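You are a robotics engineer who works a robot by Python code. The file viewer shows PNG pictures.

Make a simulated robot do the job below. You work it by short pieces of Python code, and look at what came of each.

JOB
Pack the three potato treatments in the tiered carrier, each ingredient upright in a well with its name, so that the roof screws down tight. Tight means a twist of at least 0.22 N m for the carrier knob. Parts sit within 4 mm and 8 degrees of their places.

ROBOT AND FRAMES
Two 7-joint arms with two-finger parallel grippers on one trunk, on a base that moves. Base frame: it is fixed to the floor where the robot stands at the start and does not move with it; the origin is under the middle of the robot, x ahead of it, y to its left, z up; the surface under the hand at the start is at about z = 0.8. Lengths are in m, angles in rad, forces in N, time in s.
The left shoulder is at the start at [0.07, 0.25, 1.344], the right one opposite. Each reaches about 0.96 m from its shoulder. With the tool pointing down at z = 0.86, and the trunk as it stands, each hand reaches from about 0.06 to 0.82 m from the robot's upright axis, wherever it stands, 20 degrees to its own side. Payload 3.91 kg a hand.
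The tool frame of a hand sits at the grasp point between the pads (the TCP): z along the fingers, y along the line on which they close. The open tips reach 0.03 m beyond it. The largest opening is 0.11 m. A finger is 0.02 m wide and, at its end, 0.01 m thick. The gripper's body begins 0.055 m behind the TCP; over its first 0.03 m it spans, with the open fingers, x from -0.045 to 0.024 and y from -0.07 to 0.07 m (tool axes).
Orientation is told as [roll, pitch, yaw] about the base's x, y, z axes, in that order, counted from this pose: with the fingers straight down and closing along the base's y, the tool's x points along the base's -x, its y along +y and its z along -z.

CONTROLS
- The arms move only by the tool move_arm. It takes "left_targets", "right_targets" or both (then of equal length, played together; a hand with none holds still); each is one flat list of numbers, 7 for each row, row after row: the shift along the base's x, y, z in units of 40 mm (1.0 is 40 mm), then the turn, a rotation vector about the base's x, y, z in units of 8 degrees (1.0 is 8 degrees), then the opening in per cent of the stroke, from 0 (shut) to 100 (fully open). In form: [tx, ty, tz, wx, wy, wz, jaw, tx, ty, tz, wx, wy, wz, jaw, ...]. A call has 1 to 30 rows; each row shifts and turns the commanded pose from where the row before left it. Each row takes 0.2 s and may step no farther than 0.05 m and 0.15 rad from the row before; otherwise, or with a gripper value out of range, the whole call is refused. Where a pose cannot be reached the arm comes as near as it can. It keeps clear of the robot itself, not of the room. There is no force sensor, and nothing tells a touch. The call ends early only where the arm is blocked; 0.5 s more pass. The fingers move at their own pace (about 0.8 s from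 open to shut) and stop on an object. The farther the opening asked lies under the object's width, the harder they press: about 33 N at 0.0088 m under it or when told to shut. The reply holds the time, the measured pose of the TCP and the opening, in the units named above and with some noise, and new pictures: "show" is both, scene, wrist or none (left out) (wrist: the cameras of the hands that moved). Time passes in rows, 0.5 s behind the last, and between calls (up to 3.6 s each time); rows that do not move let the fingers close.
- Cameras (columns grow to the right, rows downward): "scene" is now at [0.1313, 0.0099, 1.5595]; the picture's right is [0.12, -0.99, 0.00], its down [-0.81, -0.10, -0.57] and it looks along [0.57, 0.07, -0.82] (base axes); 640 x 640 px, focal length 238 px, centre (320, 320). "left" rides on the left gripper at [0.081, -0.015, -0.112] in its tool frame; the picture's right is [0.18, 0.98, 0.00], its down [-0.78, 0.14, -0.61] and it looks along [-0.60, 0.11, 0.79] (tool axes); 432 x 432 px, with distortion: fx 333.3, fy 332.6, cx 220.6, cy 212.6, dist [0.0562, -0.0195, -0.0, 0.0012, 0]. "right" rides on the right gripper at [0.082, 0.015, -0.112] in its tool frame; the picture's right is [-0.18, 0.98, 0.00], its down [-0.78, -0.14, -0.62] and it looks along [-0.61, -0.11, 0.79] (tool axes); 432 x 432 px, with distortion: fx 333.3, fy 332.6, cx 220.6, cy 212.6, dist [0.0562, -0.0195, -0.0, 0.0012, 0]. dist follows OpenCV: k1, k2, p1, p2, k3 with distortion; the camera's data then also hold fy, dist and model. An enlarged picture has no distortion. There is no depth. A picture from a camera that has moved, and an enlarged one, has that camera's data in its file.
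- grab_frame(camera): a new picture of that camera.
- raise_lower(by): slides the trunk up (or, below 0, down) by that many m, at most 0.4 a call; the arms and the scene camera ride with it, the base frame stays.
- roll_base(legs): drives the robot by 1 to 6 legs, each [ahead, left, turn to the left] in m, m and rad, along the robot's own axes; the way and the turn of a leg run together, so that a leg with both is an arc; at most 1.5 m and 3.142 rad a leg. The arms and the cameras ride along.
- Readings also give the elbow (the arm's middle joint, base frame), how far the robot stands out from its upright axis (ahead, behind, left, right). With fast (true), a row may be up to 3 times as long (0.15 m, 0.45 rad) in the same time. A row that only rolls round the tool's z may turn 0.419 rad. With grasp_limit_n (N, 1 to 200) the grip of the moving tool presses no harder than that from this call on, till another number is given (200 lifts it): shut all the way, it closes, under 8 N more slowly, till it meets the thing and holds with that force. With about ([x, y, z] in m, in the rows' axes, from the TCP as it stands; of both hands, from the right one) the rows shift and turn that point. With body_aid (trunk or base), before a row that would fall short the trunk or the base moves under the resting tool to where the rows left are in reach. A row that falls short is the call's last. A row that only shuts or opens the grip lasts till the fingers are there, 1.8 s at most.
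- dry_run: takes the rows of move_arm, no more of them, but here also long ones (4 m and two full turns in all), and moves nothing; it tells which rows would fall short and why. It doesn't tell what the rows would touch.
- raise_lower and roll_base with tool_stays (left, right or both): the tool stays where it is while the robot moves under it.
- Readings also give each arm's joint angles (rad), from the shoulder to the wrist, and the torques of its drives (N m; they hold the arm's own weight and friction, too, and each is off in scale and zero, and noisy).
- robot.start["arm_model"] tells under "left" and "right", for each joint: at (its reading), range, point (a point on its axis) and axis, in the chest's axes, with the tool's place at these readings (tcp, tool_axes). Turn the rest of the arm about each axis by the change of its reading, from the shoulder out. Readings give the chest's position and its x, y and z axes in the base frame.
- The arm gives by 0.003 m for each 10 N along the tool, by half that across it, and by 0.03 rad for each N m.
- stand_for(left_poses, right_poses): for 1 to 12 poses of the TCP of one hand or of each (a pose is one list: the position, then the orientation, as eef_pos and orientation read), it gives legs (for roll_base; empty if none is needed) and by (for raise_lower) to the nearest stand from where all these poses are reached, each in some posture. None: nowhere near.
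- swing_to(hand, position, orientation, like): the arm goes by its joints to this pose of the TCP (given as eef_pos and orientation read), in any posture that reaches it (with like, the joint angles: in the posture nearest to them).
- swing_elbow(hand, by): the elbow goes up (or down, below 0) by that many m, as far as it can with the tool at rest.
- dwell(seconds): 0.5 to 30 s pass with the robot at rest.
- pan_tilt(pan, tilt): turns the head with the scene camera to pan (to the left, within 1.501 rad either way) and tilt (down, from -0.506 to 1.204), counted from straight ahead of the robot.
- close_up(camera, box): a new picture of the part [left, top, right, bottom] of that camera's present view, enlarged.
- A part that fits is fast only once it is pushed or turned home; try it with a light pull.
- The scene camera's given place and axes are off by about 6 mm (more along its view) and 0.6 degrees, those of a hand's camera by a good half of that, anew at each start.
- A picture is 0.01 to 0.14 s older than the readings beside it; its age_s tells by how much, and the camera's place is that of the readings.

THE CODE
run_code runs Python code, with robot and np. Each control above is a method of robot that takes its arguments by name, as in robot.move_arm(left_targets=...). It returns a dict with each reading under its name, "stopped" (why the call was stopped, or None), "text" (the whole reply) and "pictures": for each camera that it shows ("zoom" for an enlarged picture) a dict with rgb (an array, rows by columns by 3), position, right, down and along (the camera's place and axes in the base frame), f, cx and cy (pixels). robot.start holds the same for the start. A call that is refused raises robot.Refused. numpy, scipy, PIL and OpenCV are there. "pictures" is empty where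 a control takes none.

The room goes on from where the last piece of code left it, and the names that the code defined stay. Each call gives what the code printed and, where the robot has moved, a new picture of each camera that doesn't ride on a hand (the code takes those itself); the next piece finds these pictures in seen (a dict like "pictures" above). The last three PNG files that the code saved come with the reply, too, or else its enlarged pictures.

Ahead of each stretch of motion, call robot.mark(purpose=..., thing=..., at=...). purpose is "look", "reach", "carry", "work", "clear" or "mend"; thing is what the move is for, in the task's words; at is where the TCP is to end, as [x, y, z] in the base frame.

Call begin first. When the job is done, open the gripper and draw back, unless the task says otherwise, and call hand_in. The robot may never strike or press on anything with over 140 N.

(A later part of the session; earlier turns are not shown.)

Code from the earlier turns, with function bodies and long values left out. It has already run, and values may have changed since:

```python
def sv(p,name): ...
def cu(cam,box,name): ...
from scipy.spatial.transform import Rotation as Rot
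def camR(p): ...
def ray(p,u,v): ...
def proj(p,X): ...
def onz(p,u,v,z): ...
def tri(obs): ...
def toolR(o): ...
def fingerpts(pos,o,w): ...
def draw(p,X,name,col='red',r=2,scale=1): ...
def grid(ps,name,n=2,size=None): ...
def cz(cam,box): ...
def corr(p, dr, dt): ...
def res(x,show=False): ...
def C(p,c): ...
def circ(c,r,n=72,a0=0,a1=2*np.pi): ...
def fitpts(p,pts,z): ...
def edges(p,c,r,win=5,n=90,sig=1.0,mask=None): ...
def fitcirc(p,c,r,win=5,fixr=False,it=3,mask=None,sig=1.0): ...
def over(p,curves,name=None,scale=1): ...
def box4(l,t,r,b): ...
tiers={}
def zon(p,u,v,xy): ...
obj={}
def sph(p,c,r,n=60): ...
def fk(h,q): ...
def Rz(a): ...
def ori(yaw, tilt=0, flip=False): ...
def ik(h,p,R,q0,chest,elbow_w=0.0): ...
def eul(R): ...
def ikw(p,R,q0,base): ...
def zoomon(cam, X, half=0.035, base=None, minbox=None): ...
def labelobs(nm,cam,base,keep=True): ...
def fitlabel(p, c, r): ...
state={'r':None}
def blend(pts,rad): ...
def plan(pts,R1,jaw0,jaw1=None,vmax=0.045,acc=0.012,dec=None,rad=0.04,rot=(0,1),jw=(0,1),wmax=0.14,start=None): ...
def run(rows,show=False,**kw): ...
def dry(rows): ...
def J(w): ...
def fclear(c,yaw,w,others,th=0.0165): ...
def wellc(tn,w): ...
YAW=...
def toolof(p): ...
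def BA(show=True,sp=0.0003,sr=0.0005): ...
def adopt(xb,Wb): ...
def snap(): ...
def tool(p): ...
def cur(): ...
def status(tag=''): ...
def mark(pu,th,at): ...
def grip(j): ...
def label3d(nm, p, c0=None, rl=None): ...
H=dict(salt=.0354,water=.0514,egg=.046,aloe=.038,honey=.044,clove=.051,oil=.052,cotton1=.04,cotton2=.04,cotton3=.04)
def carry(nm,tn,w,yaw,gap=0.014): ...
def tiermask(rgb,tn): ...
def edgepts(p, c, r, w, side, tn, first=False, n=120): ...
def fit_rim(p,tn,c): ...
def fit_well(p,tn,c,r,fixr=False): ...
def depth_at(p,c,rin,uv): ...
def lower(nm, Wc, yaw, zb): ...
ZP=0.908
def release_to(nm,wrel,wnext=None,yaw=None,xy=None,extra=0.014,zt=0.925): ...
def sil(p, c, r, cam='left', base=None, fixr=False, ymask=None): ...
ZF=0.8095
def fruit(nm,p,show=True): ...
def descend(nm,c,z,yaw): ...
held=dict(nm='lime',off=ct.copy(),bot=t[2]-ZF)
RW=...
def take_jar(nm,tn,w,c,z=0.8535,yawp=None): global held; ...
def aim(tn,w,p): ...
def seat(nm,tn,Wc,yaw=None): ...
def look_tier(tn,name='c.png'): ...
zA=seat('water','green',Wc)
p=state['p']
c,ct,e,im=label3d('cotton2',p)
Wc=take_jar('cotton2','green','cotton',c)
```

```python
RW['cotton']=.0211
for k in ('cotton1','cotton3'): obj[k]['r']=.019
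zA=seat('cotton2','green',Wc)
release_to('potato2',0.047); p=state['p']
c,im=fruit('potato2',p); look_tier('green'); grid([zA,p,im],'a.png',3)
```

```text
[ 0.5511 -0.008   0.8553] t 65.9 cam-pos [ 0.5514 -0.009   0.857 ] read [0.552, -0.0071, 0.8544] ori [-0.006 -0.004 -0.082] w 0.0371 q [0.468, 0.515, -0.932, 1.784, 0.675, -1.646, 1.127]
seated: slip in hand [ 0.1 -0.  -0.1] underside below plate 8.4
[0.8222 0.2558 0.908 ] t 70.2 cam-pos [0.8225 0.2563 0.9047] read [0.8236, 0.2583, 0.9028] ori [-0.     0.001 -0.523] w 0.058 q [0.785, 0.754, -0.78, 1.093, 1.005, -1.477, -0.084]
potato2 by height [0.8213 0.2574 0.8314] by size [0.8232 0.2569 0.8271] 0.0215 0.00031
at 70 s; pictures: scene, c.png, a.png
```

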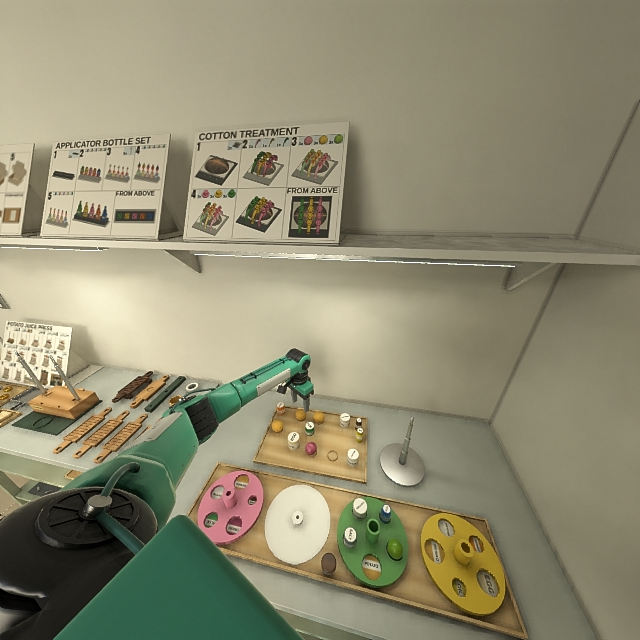

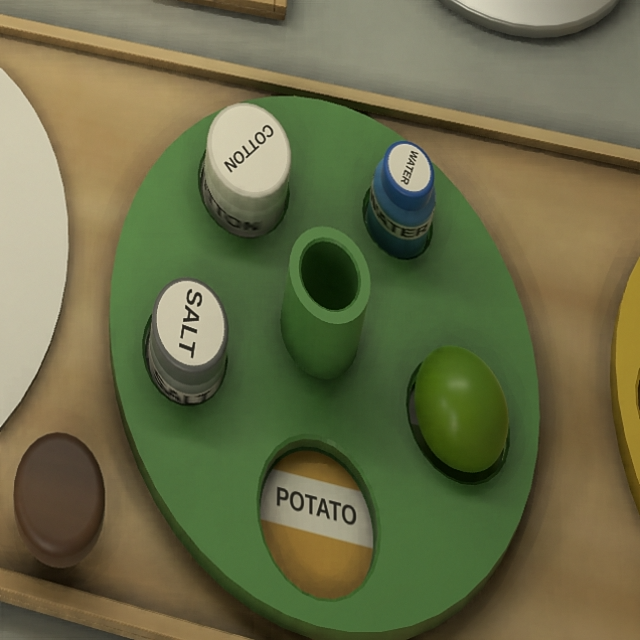

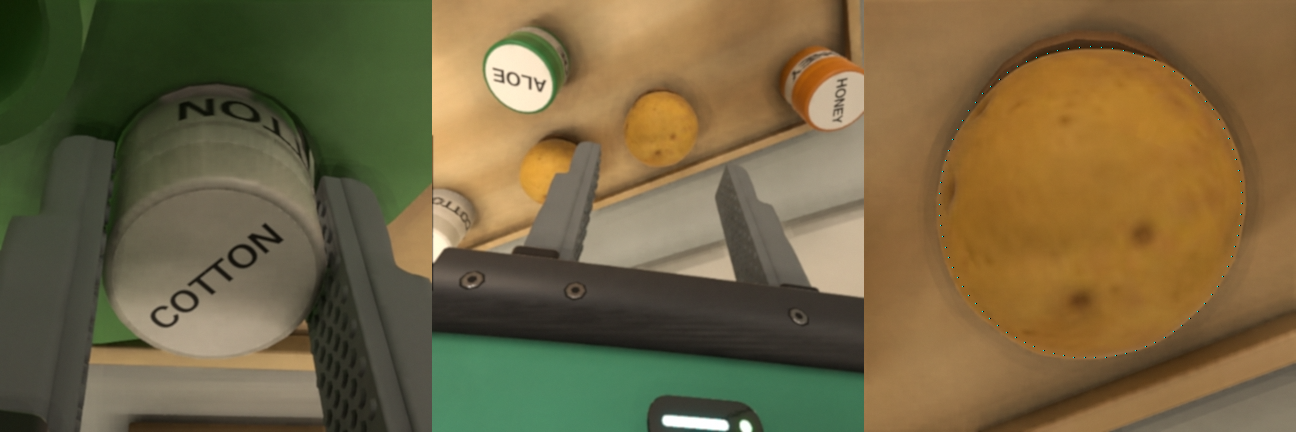

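```python
def take_fruit(nm,tn,w,c,z=0.8497,yawp=None):
    yaw=YAW[nm]; obj[nm]['c']=c.copy(); descend(nm,c,z,yaw)
    c1,im=fruit(nm,state['p'],False); t,R=tool(state['p']); ct=R.T@(c1-t); print('open',ct); assert abs(ct[0])<0.004 and abs(ct[1])<0.004
    run(grip(0)); p=snap(); c1,im=fruit(nm,p); t,R=tool(p); ct=R.T@(c1-t); wd=state['r']['left_gripper_width']; print('shut',ct,wd)
    assert abs(wd-2*obj[nm]['r'])<0.005
    global held; held=dict(nm=nm,off=np.r_[ct[0],0,ct[2]],bot=t[2]-ZF,w=wd); obj[nm]['moved']=True
    carry(nm,tn,w,yaw if yawp is None else yawp); p=state['p']; t,R=tool(p)
    c3,r3,O,e,im2=sil(p,t+R@ct,obj[nm]['r']); print('hover',R.T@(c3-t),r3)
    Wc,r_,n,ims=aim(tn,w,p); grid([im,im2]+ims,'a.png'); return Wc
Wc=take_fruit('potato2','green','potato',c); print(Wc)
```

```text
[0.8213 0.2574 0.8497] t 71.8 cam-pos [0.8209 0.2577 0.8503] read [0.822, 0.2577, 0.8486] ori [-0.    -0.    -0.524] w 0.058 q [0.763, 0.698, -0.812, 0.965, 0.993, -1.367, -0.133]
open [0.0002 0.     0.0189]
potato2 by height [0.8205 0.2571 0.8314] by size [0.8221 0.2566 0.8289] 0.0215 0.00022
shut [ 0.0002 -0.      0.0191] 0.0411
[ 0.4463 -0.0492  0.8775] t 77.9 cam-pos [ 0.4478 -0.0491  0.8776] read [0.4475, -0.0483, 0.8772] ori [-0.003  0.003 -0.524] w 0.0411 q [0.504, 0.482, -1.157, 1.977, 0.66, -1.714, 0.993]
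hover [ 0.0002 -0.0001  0.0191] 0.021487077315120916
rim [ 0.5057 -0.0452  0.821 ] 0.00011 112
well [ 0.447  -0.0491  0.821 ] 0.0241 3e-05 66 minus rim-based [ 0.3 -0.2  0. ]
[ 0.4469 -0.0489  0.821 ]
at 78 s; pictures: scene, a.png
```

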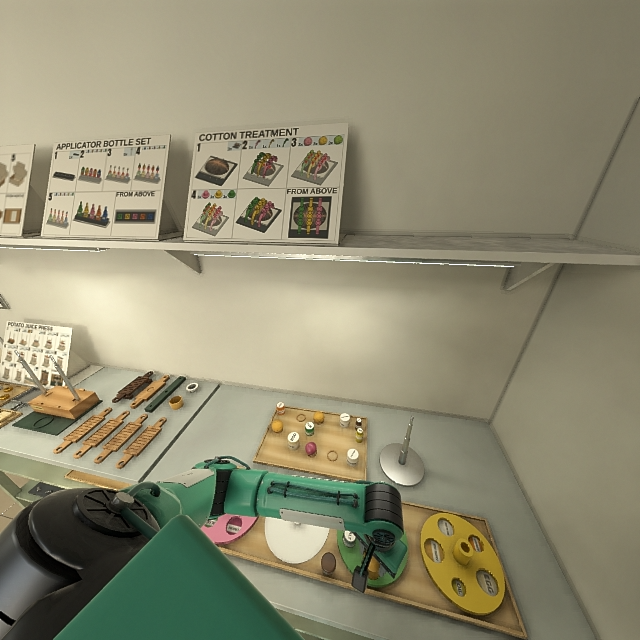

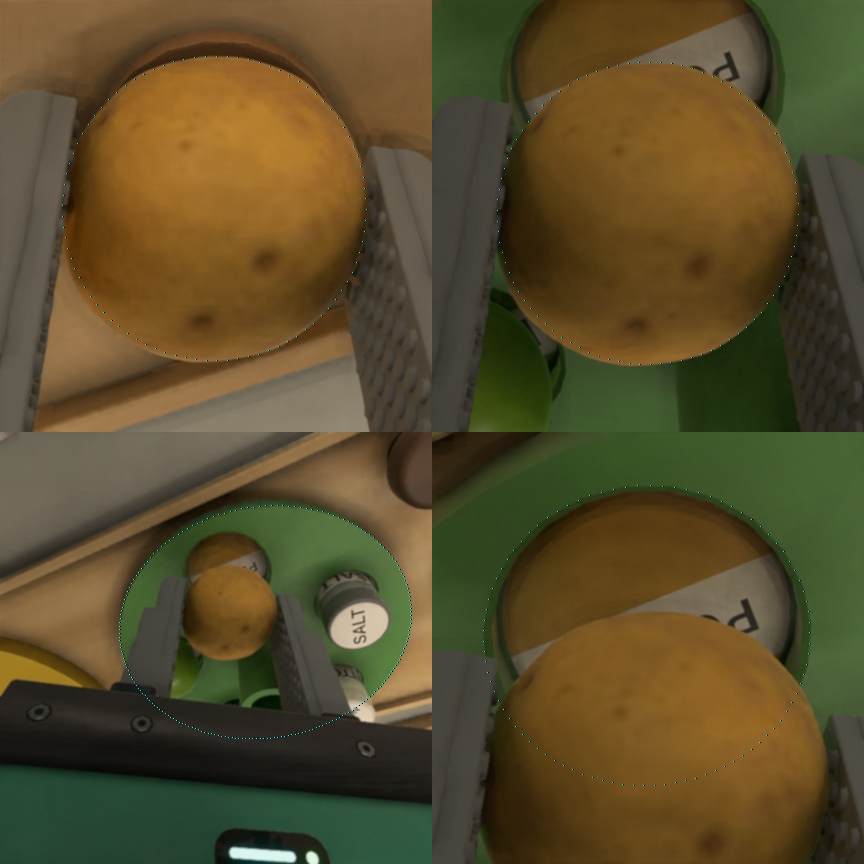

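```python
zA=seat('potato2','green',Wc+[0,0,0.0004])
release_to('cotton3',0.051); p=state['p']
c,ct,e,im=label3d('cotton3',p); print(c,ct,e); look_tier('green'); grid([zA,p,im],'a.png',3)
```

```text
[ 0.447  -0.049   0.8522] t 79.1 cam-pos [ 0.4466 -0.0504  0.8535] read [0.4463, -0.0493, 0.8526] ori [ 0.004 -0.005 -0.525] w 0.0411 q [0.483, 0.476, -1.178, 1.93, 0.621, -1.665, 0.979]
[0.6981 0.03   0.908 ] t 82.6 cam-pos [0.6962 0.0295 0.9058] read [0.6989, 0.0304, 0.9045] ori [ 0.002  0.006 -0.265] w 0.0511 q [0.719, 0.552, -0.902, 1.497, 0.867, -1.628, 0.714]
[0.6965 0.0299 0.8489] [-0.0005  0.0003  0.0569] 3.900046890527309e-06
at 83 s; pictures: scene, c.png, a.png
```

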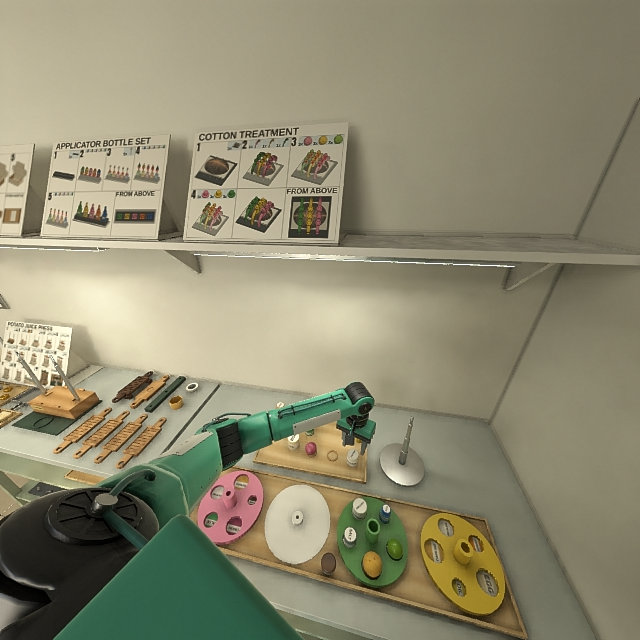

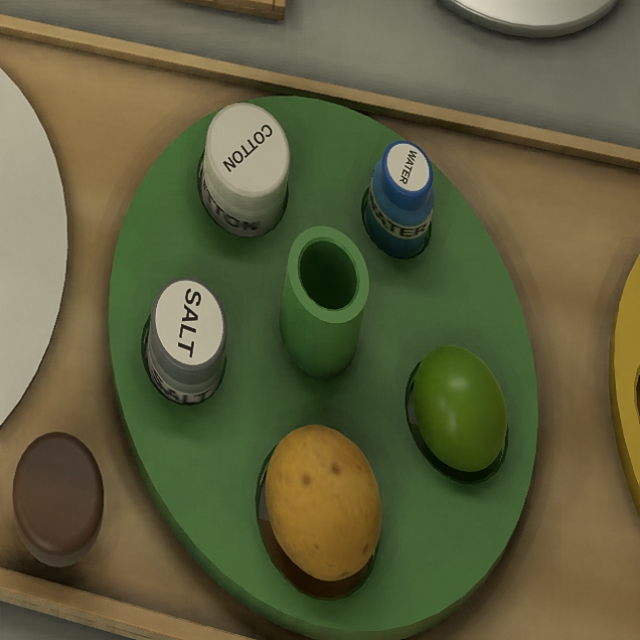

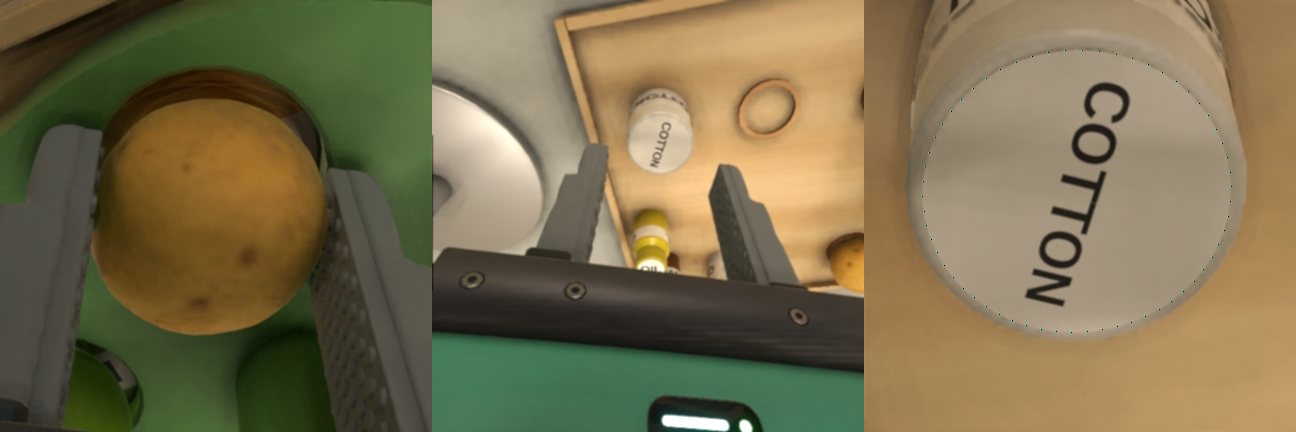

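```python
POST=np.array([0.7325,-0.129])
def poses(rows,start):
    t,R=start; out=[]
    for r_ in rows:
        for k in range(3):
            t=t+r_[:3]*0.04/3; R=Rot.from_rotvec(r_[3:6]*np.radians(8)/3).as_matrix()@R; out.append((t,R))
    return out
def postclear(rows,start):
    b=1
    for t,R in poses(rows,start):
        d=R.T@(np.r_[POST,t[2]]-t); b=min(b,np.hypot(max(d[0]-0.10,-0.05-d[0],0),max(abs(d[1])-0.08,0))-0.01)
    return b
def route(t0,tgt,zt,mk,start):
    a=np.r_[t0[:2],zt]; b=np.r_[tgt[:2],zt]
    rows=mk([a,b,tgt],[0.033,0.025]); cl=postclear(rows,start)
    if cl<0.045:
        for via in ([0.62,-0.04],[0.60,-0.03],[0.58,-0.02]):
            rows=mk([a,np.r_[via,zt],b,tgt],[0.033,0.12,0.025]); cl=postclear(rows,start)
            if cl>=0.045: break
    print('rows',len(rows),'post clearance',round(cl,3)); assert cl>0.035
    d=dry(rows); assert 'every row' in d,d
    return rows
def carry(nm,tn,w,yaw,gap=0.014):
    st_=cur(); t0=st_[0]; W=wellc(tn,w); R=ori(yaw); off=R@np.r_[held['off'][:2],0]
    tgt=np.r_[W[:2]-off[:2],W[2]+held['bot']+gap]; zt=0.896+held['bot']
    rows=route(t0,tgt,zt,lambda P,rad:plan(P,R,0,vmax=0.045,acc=0.010,dec=0.007,rad=rad,rot=(0.12,0.88),start=st_),st_)
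    mark('carry',nm.rstrip('123'),np.r_[tgt[:2],W[2]-0.010+held['bot']]); run(rows); status(tgt)
def release_to(nm,wrel,wnext=None,yaw=None,xy=None,extra=0.014,zt=0.935):
    o=obj[nm]; st_=cur(); t0=st_[0]; xy=o['c'][:2] if xy is None else xy; yaw=YAW[nm] if yaw is None else yaw
    tgt=np.r_[xy,ZP]; wnext=wnext or 2*o['r']+extra
    if abs(wnext-wrel)<0.0035: wnext=wrel if wrel>2*o['r']+0.011 else wrel+0.004
    rows=route(t0,tgt,zt,lambda P,rad:plan(P,ori(yaw),J(wrel),J(wnext),vmax=0.045,acc=0.012,dec=0.008,rad=rad,rot=(0.15,0.9),jw=(0.35,1),start=st_),st_)
    mark('clear',held['nm'].rstrip('123'),np.r_[t0[:2],0.90]); run(grip(J(wrel)))
    mark('reach',nm.rstrip('123'),np.r_[xy,0.853]); run(rows); status(tgt); state['w']=wnext
for tn in ('yellow','pink'): tiers[tn]['c']=np.r_[tiers[tn]['c'][:2]+[-0.0008,-0.0005],0.8222]
Wc=take_jar('cotton3','yellow','cotton',c); print(Wc)
```

```text
[0.6965 0.0299 0.8535] t 84.1 cam-pos [0.699  0.0311 0.8557] read [0.6989, 0.0316, 0.8534] ori [-0.004  0.002 -0.255] w 0.0511 q [0.686, 0.529, -0.934, 1.4, 0.84, -1.517, 0.684]
open [ 0.001  -0.0011  0.0065] 4.0494892819195605e-06
shut [ 0.0008 -0.      0.0067] [0.6981 0.0316 0.8492] 0.0372
rows 15 post clearance 0.046
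[ 0.5743 -0.2355  0.8829] t 90.1 cam-pos [ 0.5737 -0.2354  0.8815] read [0.5735, -0.2343, 0.8806] ori [ 0.003 -0.004 -0.265] w 0.0372 q [0.77, 0.026, -1.101, 1.262, 0.675, -1.635, 1.038]
hover [ 0.0009 -0.0001  0.0063] 4.131884353714317e-05
rim [ 0.5188 -0.2578  0.8221] 9e-05 67
well [ 0.5736 -0.2362  0.8221] 0.0211 6e-05 51 minus rim-based [-0.1  0.   0. ]
[ 0.5736 -0.2362  0.8221]
at 90 s; pictures: scene, a.png
```

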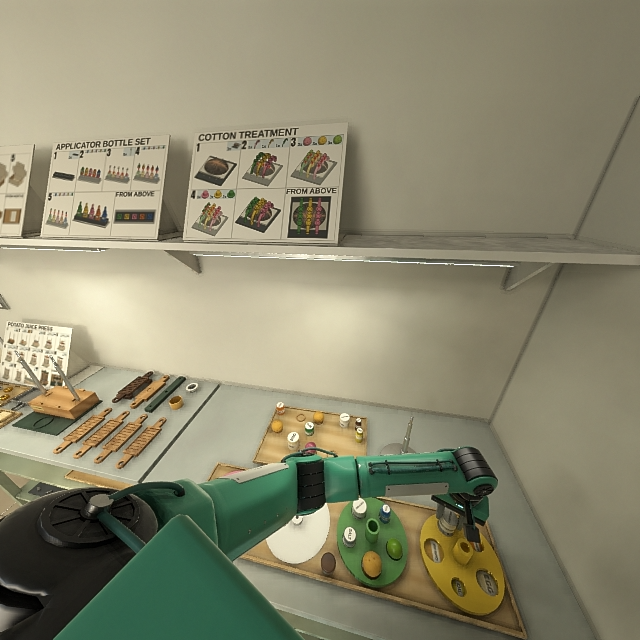

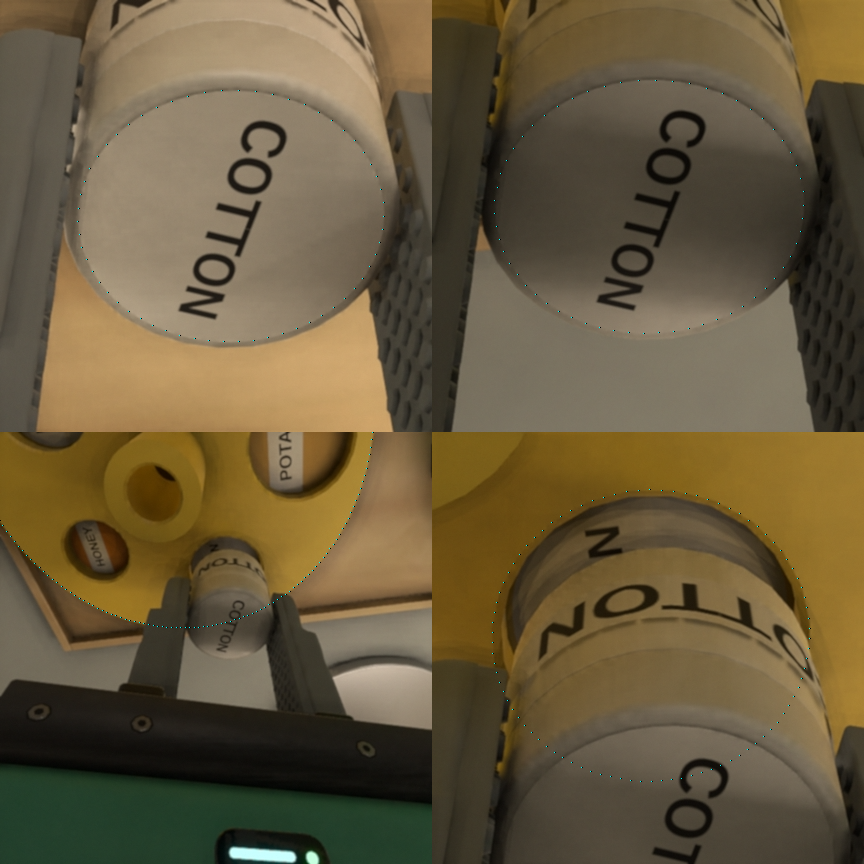

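```python
tiers['yellow']['c']=np.array([0.5190,-0.2573,0.8222])
zA=seat('cotton3','yellow',Wc)
release_to('oil',0.047); p=state['p']
c,ct,e,im=label3d('oil',p); print(c,ct,e); look_tier('yellow'); grid([zA,p,im],'a.png',3)
```

```text
[ 0.5744 -0.2364  0.8586] t 91.3 cam-pos [ 0.5739 -0.2358  0.8595] read [0.5756, -0.2344, 0.8584] ori [-0.001  0.003 -0.264] w 0.0372 q [0.754, 0.014, -1.107, 1.206, 0.667, -1.588, 1.014]
seated: slip in hand [-0.  0.  0.] underside below plate 9.3
rows 15 post clearance 0.032
Traceback (most recent call last):
  File "code52", line 4, in <module>
    release_to('oil',0.047); p=state['p']
    ~~~~~~~~~~^^^^^^^^^^^^^
  File "code51", line 33, in release_to
    rows=route(t0,tgt,zt,lambda P,rad:plan(P,ori(yaw),J(wrel),J(wnext),vmax=0.045,acc=0.012,dec=0.008,rad=rad,rot=(0.15,0.9),jw=(0.35,1),start=st_),st_)
  File "code51", line 21, in route
    print('rows',len(rows),'post clearance',round(cl,3)); assert cl>0.035
                                                                 ^^^^^^^^
AssertionError
at 91 s; pictures: scene, 311_zoom.png, 312_zoom.png
```

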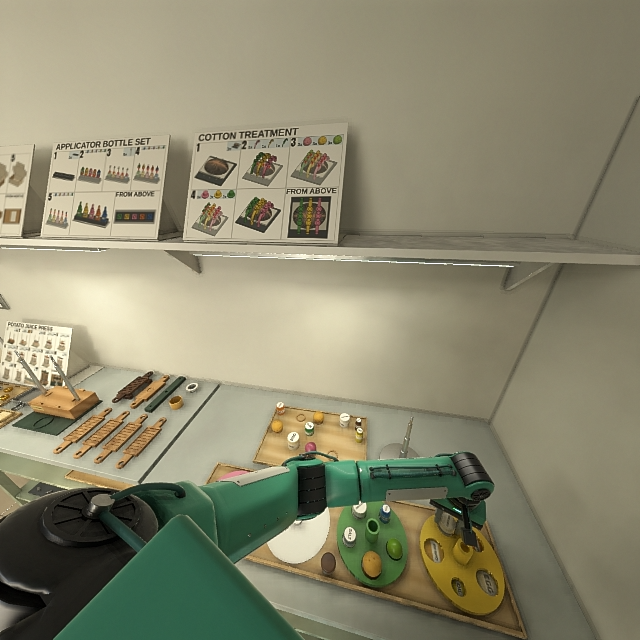

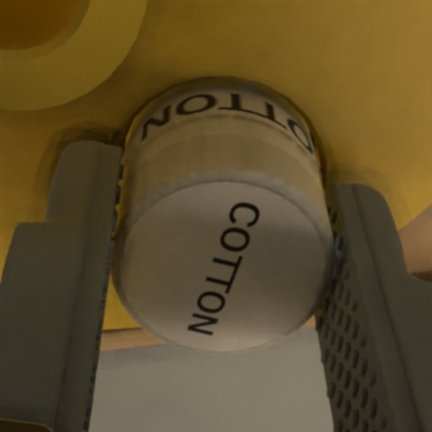

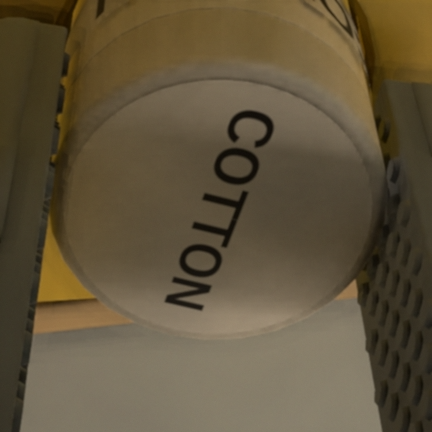

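```python
def route(t0,tgt,zt,mk,start):
    a=np.r_[t0[:2],zt]; b=np.r_[tgt[:2],zt]
    rows=mk([a,b,tgt],[0.033,0.025]); cl=postclear(rows,start)
    if cl<0.045:
        for via in ([0.62,-0.03],[0.60,-0.01],[0.59,0.01],[0.58,0.03],[0.57,0.05]):
            rows=mk([a,np.r_[via,zt],b,tgt],[0.033,0.12,0.025]); cl=postclear(rows,start)
            if cl>=0.045: break
    print('rows',len(rows),'post clearance',round(cl,3)); assert cl>0.035
    d=dry(rows); assert 'every row' in d,d
    return rows
release_to('oil',0.047); p=state['p']
c,ct,e,im=label3d('oil',p); print(c,ct,e); look_tier('yellow'); grid([zA,p,im],'a.png',3)
```

```text
rows 16 post clearance 0.052
[0.7823 0.0186 0.908 ] t 95.4 cam-pos [0.7815 0.0174 0.9078] read [0.7833, 0.0187, 0.9048] ori [ 0.003  0.001 -0.256] w 0.0399 q [0.867, 0.436, -0.913, 1.152, 0.876, -1.56, 0.548]
[0.7812 0.017  0.862 ] [ 0.0001 -0.0007  0.0459] 1.860521289611533e-06
at 95 s; pictures: scene, c.png, a.png
```

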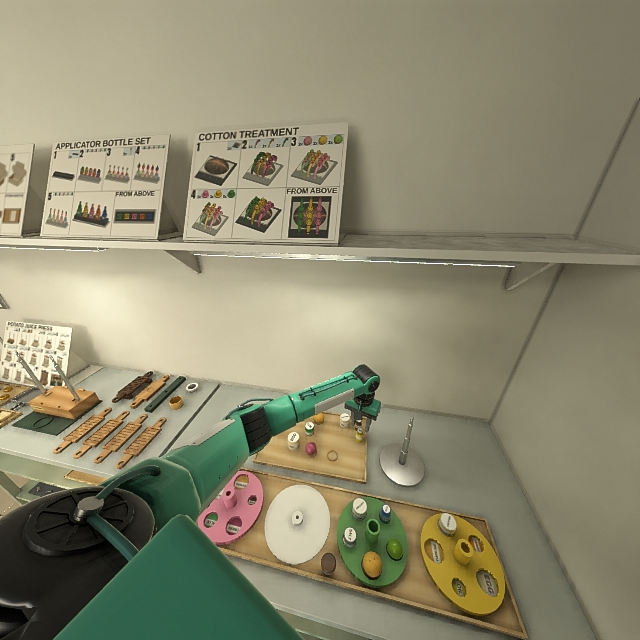

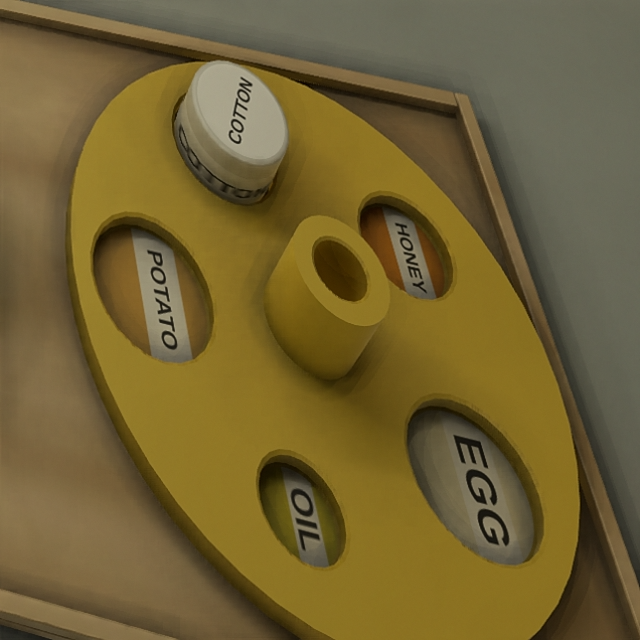

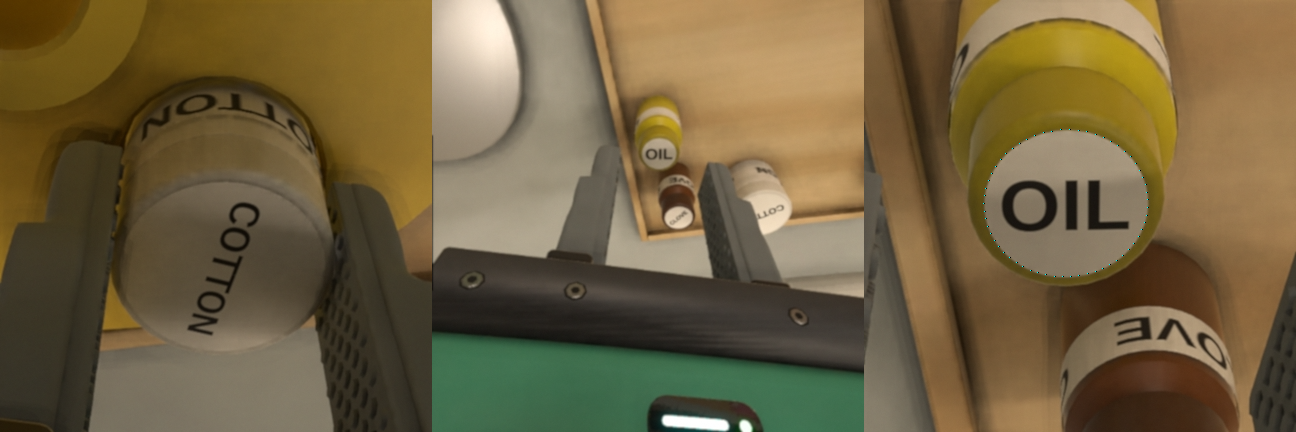

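```python
Wc=take_jar('oil','yellow','oil',c); print(Wc)
```

```text
[0.7812 0.017  0.8535] t 96.9 cam-pos [0.7829 0.019  0.8516] read [0.7829, 0.0193, 0.8501] ori [-0.004 -0.001 -0.263] w 0.0399 q [0.829, 0.391, -0.923, 1.028, 0.848, -1.449, 0.489]
open [ 0.0007 -0.0009 -0.0093] 1.0580456981084535e-06
shut [ 0.0003  0.     -0.0097] [0.7813 0.0179 0.8616] 0.0259
rows 19 post clearance 0.051
[ 0.4622 -0.2425  0.8785] t 102.8 cam-pos [ 0.4615 -0.2437  0.8791] read [0.4649, -0.2424, 0.8768] ori [ 0.001  0.001 -0.265] w 0.0259 q [0.695, 0.03, -1.241, 1.485, 0.663, -1.689, 1.276]
hover [ 0.0003  0.     -0.0096] 1.7786205386265824e-06
rim [ 0.5168 -0.2575  0.8219] 9e-05 120
well [ 0.4599 -0.2428  0.8219] 0.0156 5e-05 82 minus rim-based [ 0.2 -0.1  0. ]
[ 0.4598 -0.2427  0.8219]
at 103 s; pictures: scene, a.png
```

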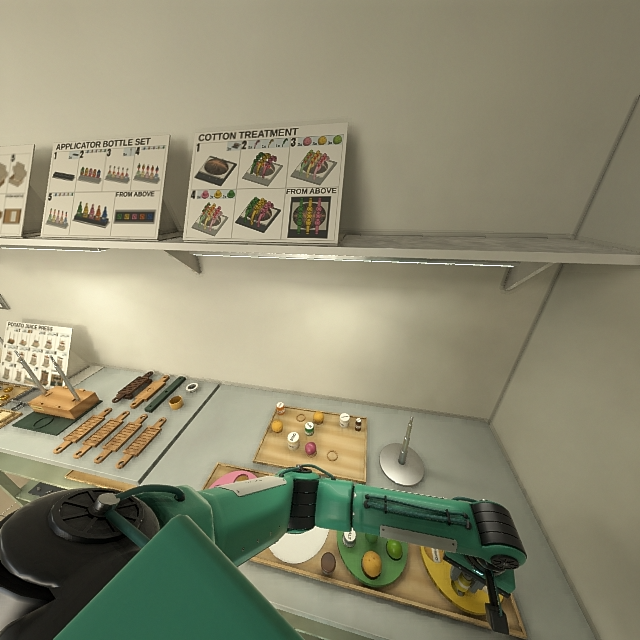

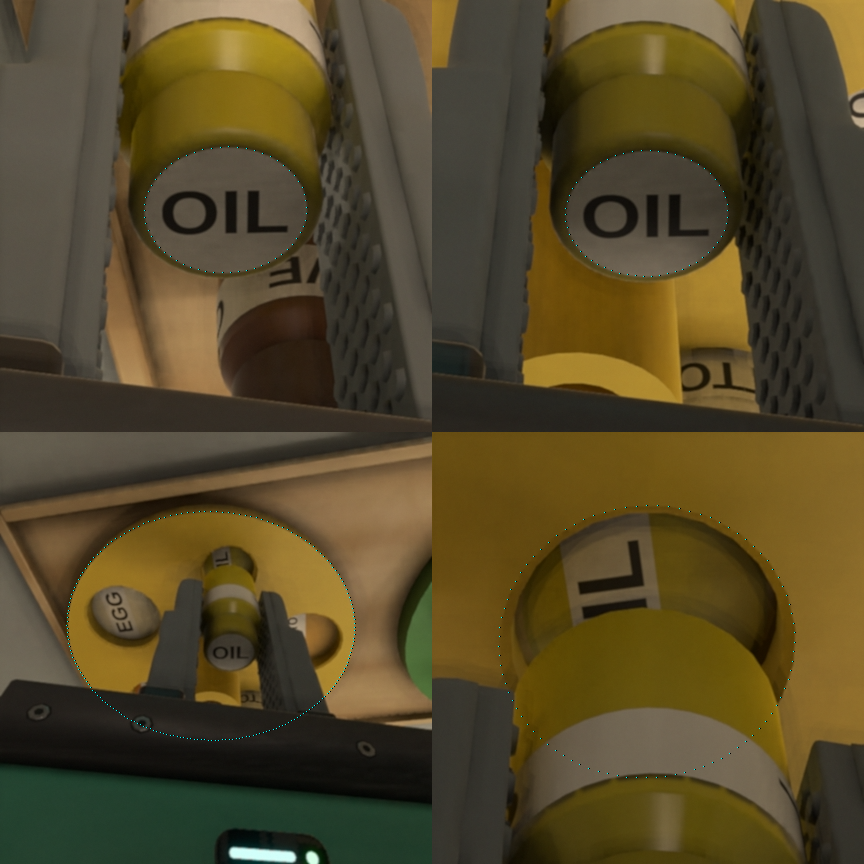

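```python
zA=seat('oil','yellow',Wc)
release_to('egg',0.037); p=state['p']
c,ct,e,im=label3d('egg',p); print(c,ct,e); look_tier('yellow'); grid([zA,p,im],'a.png',3)
```

```text
[ 0.4601 -0.2428  0.8541] t 104.4 cam-pos [ 0.4622 -0.2418  0.8561] read [0.4632, -0.2426, 0.8534] ori [ 0.001  0.    -0.257] w 0.0259 q [0.672, 0.028, -1.251, 1.442, 0.641, -1.642, 1.265]
seated: slip in hand [-0.  0.  0.] underside below plate 8.2
rows 19 post clearance 0.128
[0.7019 0.242  0.908 ] t 109.7 cam-pos [0.7023 0.2416 0.9065] read [0.7023, 0.2418, 0.9047] ori [-0.002 -0.006 -1.227] w 0.055 q [0.74, 1.038, -1.075, 1.593, 1.169, -1.333, -0.429]
[0.7028 0.2418 0.8548] [0.0003 0.0006 0.0517] 4.112811995755916e-06
at 110 s; pictures: scene, c.png, a.png
```

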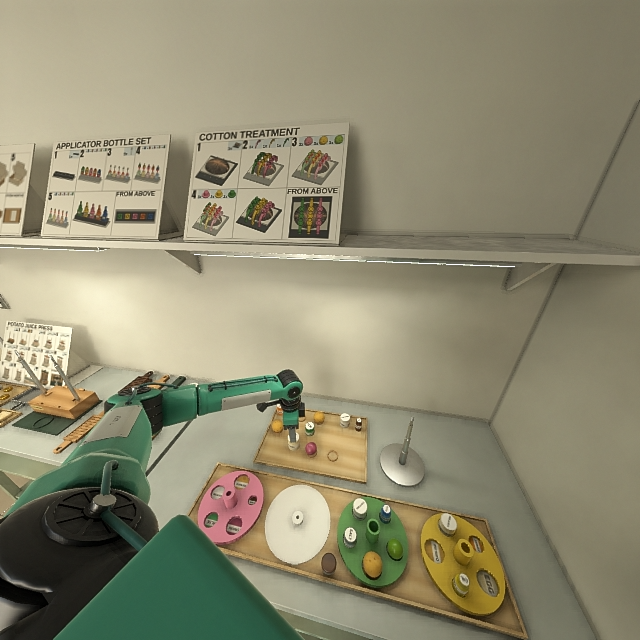

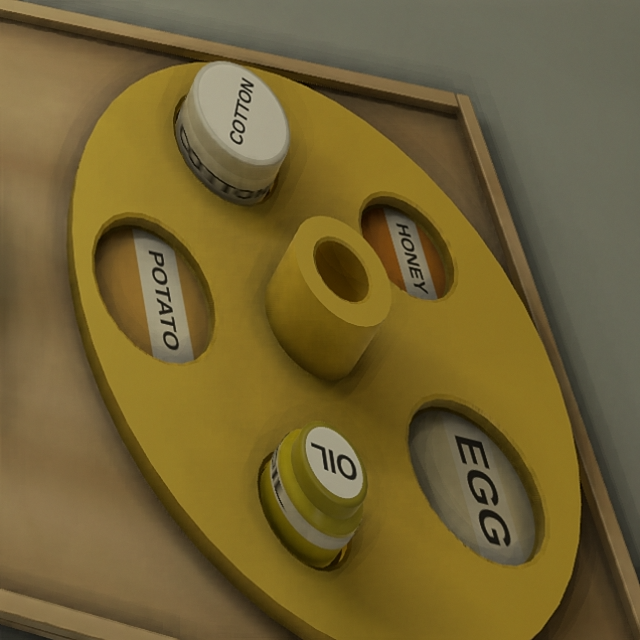

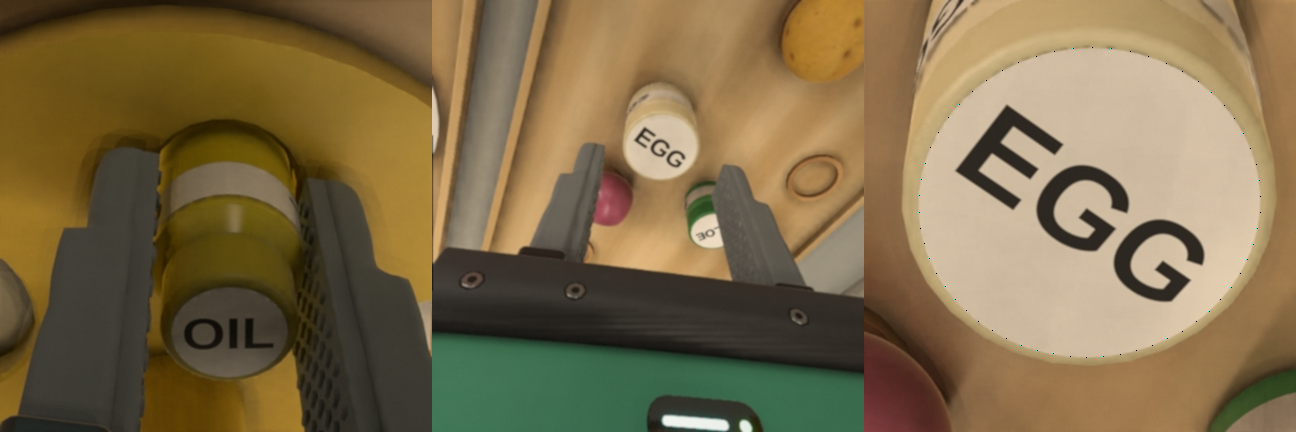

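```python
tiers['yellow']['c']=np.array([0.5183,-0.2573,0.8222]); obj['egg']['r']=0.021; RW['egg']=0.0231
Wc=take_jar('egg','yellow','egg',c,yawp=-80); YAW['egg']=-80; print(Wc)
```

```text
[0.7028 0.2418 0.8535] t 111.5 cam-pos [0.7024 0.2416 0.8524] read [0.7037, 0.2424, 0.8515] ori [-0.     0.003 -1.218] w 0.055 q [0.691, 0.974, -1.096, 1.489, 1.124, -1.258, -0.45]
open [ 0.0004 -0.0001 -0.0021] 2.720264347628315e-06
shut [ 0.0009  0.0001 -0.0011] [0.7033 0.2435 0.8548] 0.0409
rows 21 post clearance 0.059
[ 0.4866 -0.3079  0.8811] t 118.4 cam-pos [ 0.486  -0.3084  0.8806] read [0.4868, -0.3087, 0.8797] ori [ 0.006  0.002 -1.399] w 0.0409 q [0.867, -0.105, -1.375, 1.218, 0.819, -1.552, 0.159]
hover [ 0.0009  0.0001 -0.0011] 2.2771043160021986e-06
rim [ 0.5188 -0.2571  0.8235] 9e-05 54
well [ 0.487  -0.3071  0.8235] 0.0229 5e-05 59 minus rim-based [ 0.  -0.2  0. ]
[ 0.487  -0.3069  0.8235]
at 118 s; pictures: scene, a.png
```

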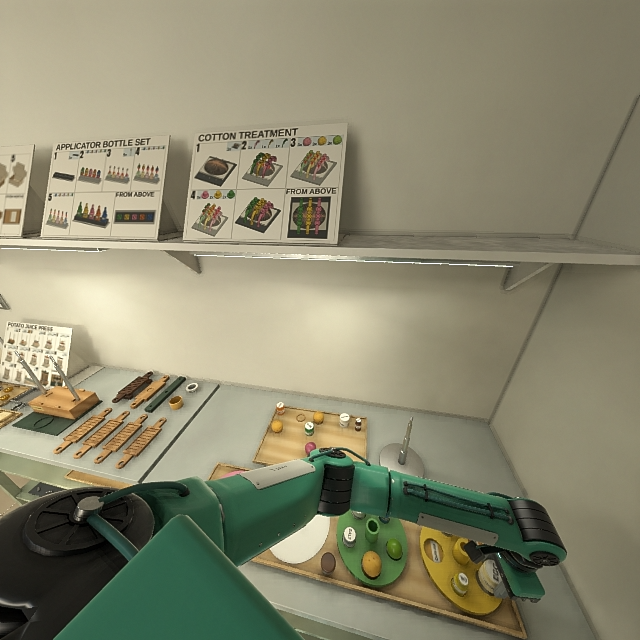

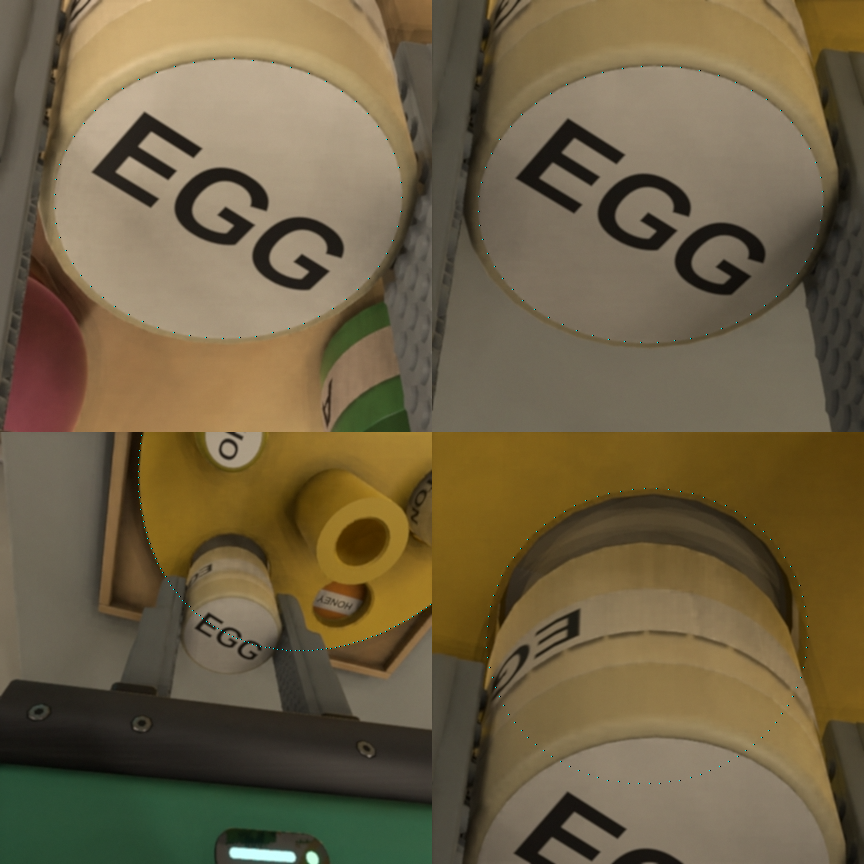

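```python
H['egg']=0.0453; held['bot']=held['off'][2]+H['egg']
zA=seat('egg','yellow',Wc-[0,0,0.0004])
release_to('potato3',0.051); p=state['p']
c,im=fruit('potato3',p); look_tier('yellow'); grid([zA,p,im],'a.png',3)
```

```text
[ 0.4871 -0.3078  0.8571] t 119.8 cam-pos [ 0.4864 -0.3085  0.8576] read [0.4869, -0.3074, 0.8564] ori [-0.003  0.002 -1.4  ] w 0.0409 q [0.846, -0.115, -1.382, 1.162, 0.81, -1.508, 0.129]
seated: slip in hand [-0.   0.   0.1] underside below plate 9.7
rows 20 post clearance 0.062
[0.8273 0.1819 0.908 ] t 125.6 cam-pos [0.8271 0.1834 0.9089] read [0.8279, 0.1834, 0.9078] ori [-0.003 -0.004 -0.782] w 0.058 q [0.916, 0.7, -1.012, 1.087, 1.098, -1.428, -0.204]
potato3 by height [0.828  0.1835 0.8314] by size [0.8293 0.1827 0.8279] 0.0215 0.00034
at 126 s; pictures: scene, c.png, a.png
```

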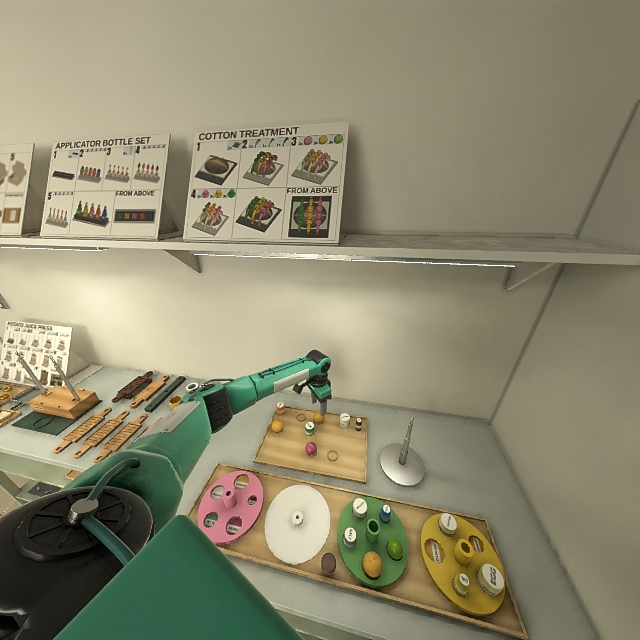

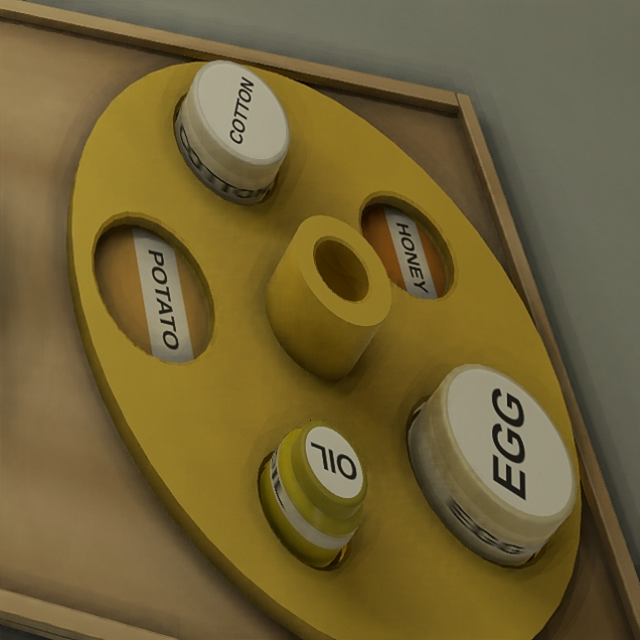

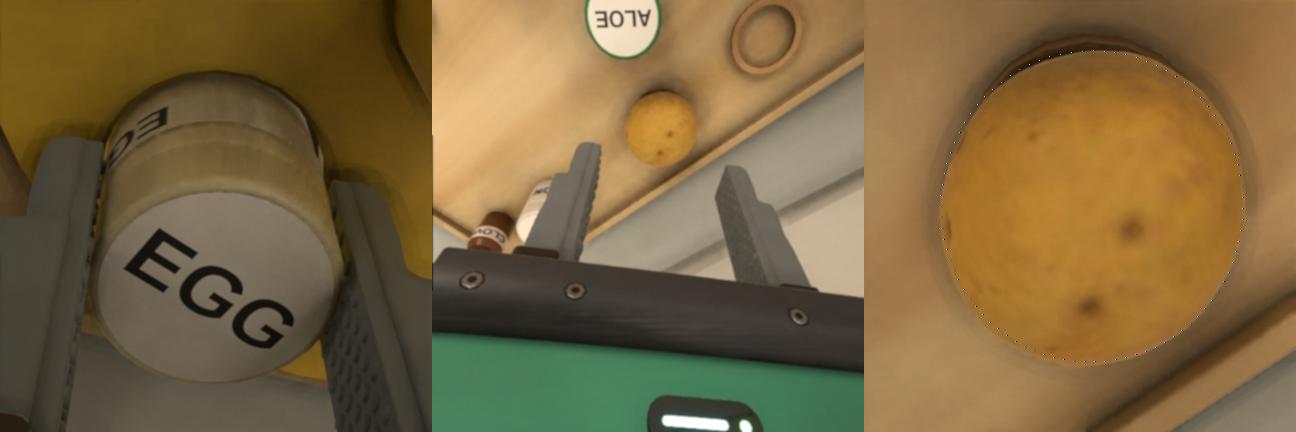

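```python
Wc=take_fruit('potato3','yellow','potato',c+[0.0005,-0.0004,0],z=0.850); print(Wc)
```

```text
[0.8285 0.1831 0.85  ] t 127.2 cam-pos [0.83   0.1821 0.8492] read [0.8302, 0.1839, 0.8473] ori [ 0.006  0.002 -0.784] w 0.058 q [0.88, 0.621, -1.023, 0.93, 1.063, -1.325, -0.267]
open [ 0.0023 -0.0011  0.0178]
potato3 by height [0.8288 0.1839 0.8314] by size [0.8292 0.1836 0.8307] 0.0218 0.00027
shut [0.0022 0.0002 0.0182] 0.0409
rows 19 post clearance 0.055
[ 0.5163 -0.2     0.8763] t 134.1 cam-pos [ 0.5134 -0.2002  0.8734] read [0.5151, -0.1985, 0.8736] ori [-0.001 -0.001 -0.784] w 0.0409 q [0.766, 0.157, -1.272, 1.501, 0.77, -1.614, 0.714]
hover [0.002  0.0002 0.0181] 0.021858785984278845
rim [ 0.5181 -0.2576  0.8219] 6e-05 79
well [ 0.5147 -0.1991  0.8219] 0.0244 0.00014 66 minus rim-based [ 0.1 -0.4  0. ]
[ 0.5147 -0.1989  0.8219]
at 134 s; pictures: scene, a.png
```

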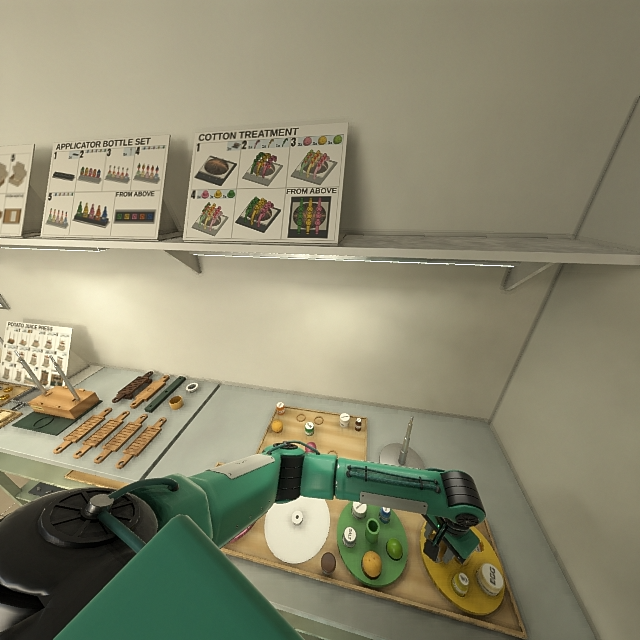

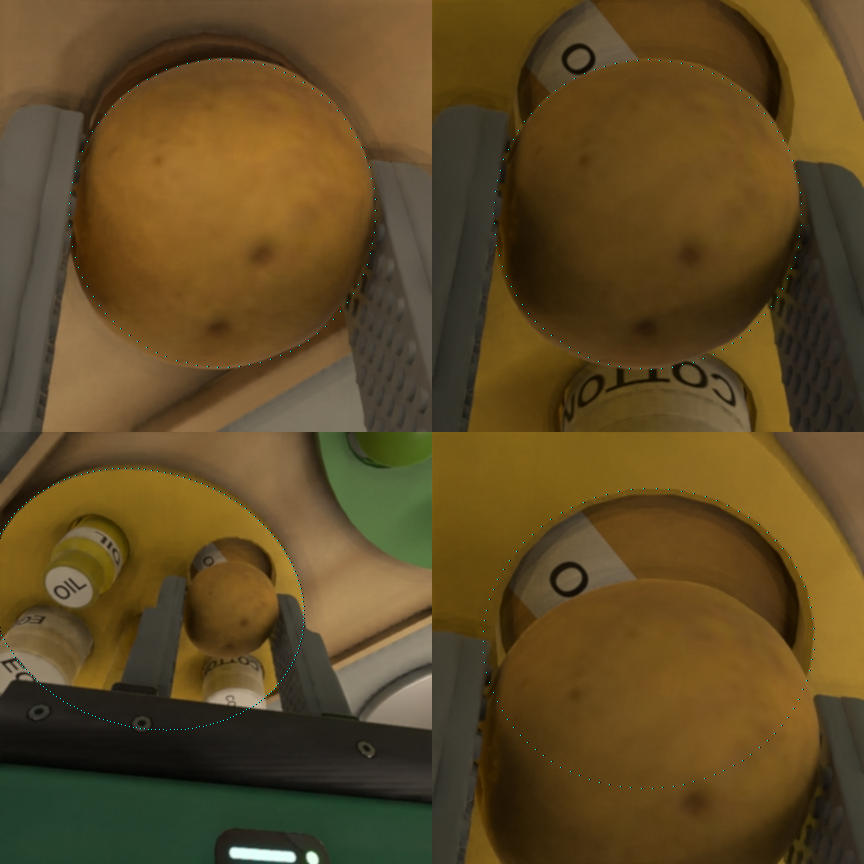

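```python
zA=seat('potato3','yellow',Wc+[0,0,0.0005])
release_to('honey',0.051); p=state['p']
c,ct,e,im=label3d('honey',p); print(c,ct,e); look_tier('yellow'); grid([zA,p,im],'a.png',3)
```

```text
[ 0.5162 -0.2005  0.8522] t 135.3 cam-pos [ 0.5169 -0.1998  0.8537] read [0.5174, -0.1991, 0.8521] ori [-0.002 -0.    -0.785] w 0.0409 q [0.752, 0.152, -1.281, 1.454, 0.754, -1.573, 0.689]
rows 21 post clearance 0.074
[0.8268 0.3459 0.908 ] t 141.3 cam-pos [0.8272 0.346  0.9088] read [0.8288, 0.3463, 0.9055] ori [-0.003  0.001 -0.528] w 0.0454 q [0.843, 0.887, -0.923, 1.002, 1.18, -1.375, -0.225]
[0.8285 0.3467 0.8544] [-0.0008  0.0014  0.0544] 2.1475278122167624e-06
at 141 s; pictures: scene, c.png, a.png
```

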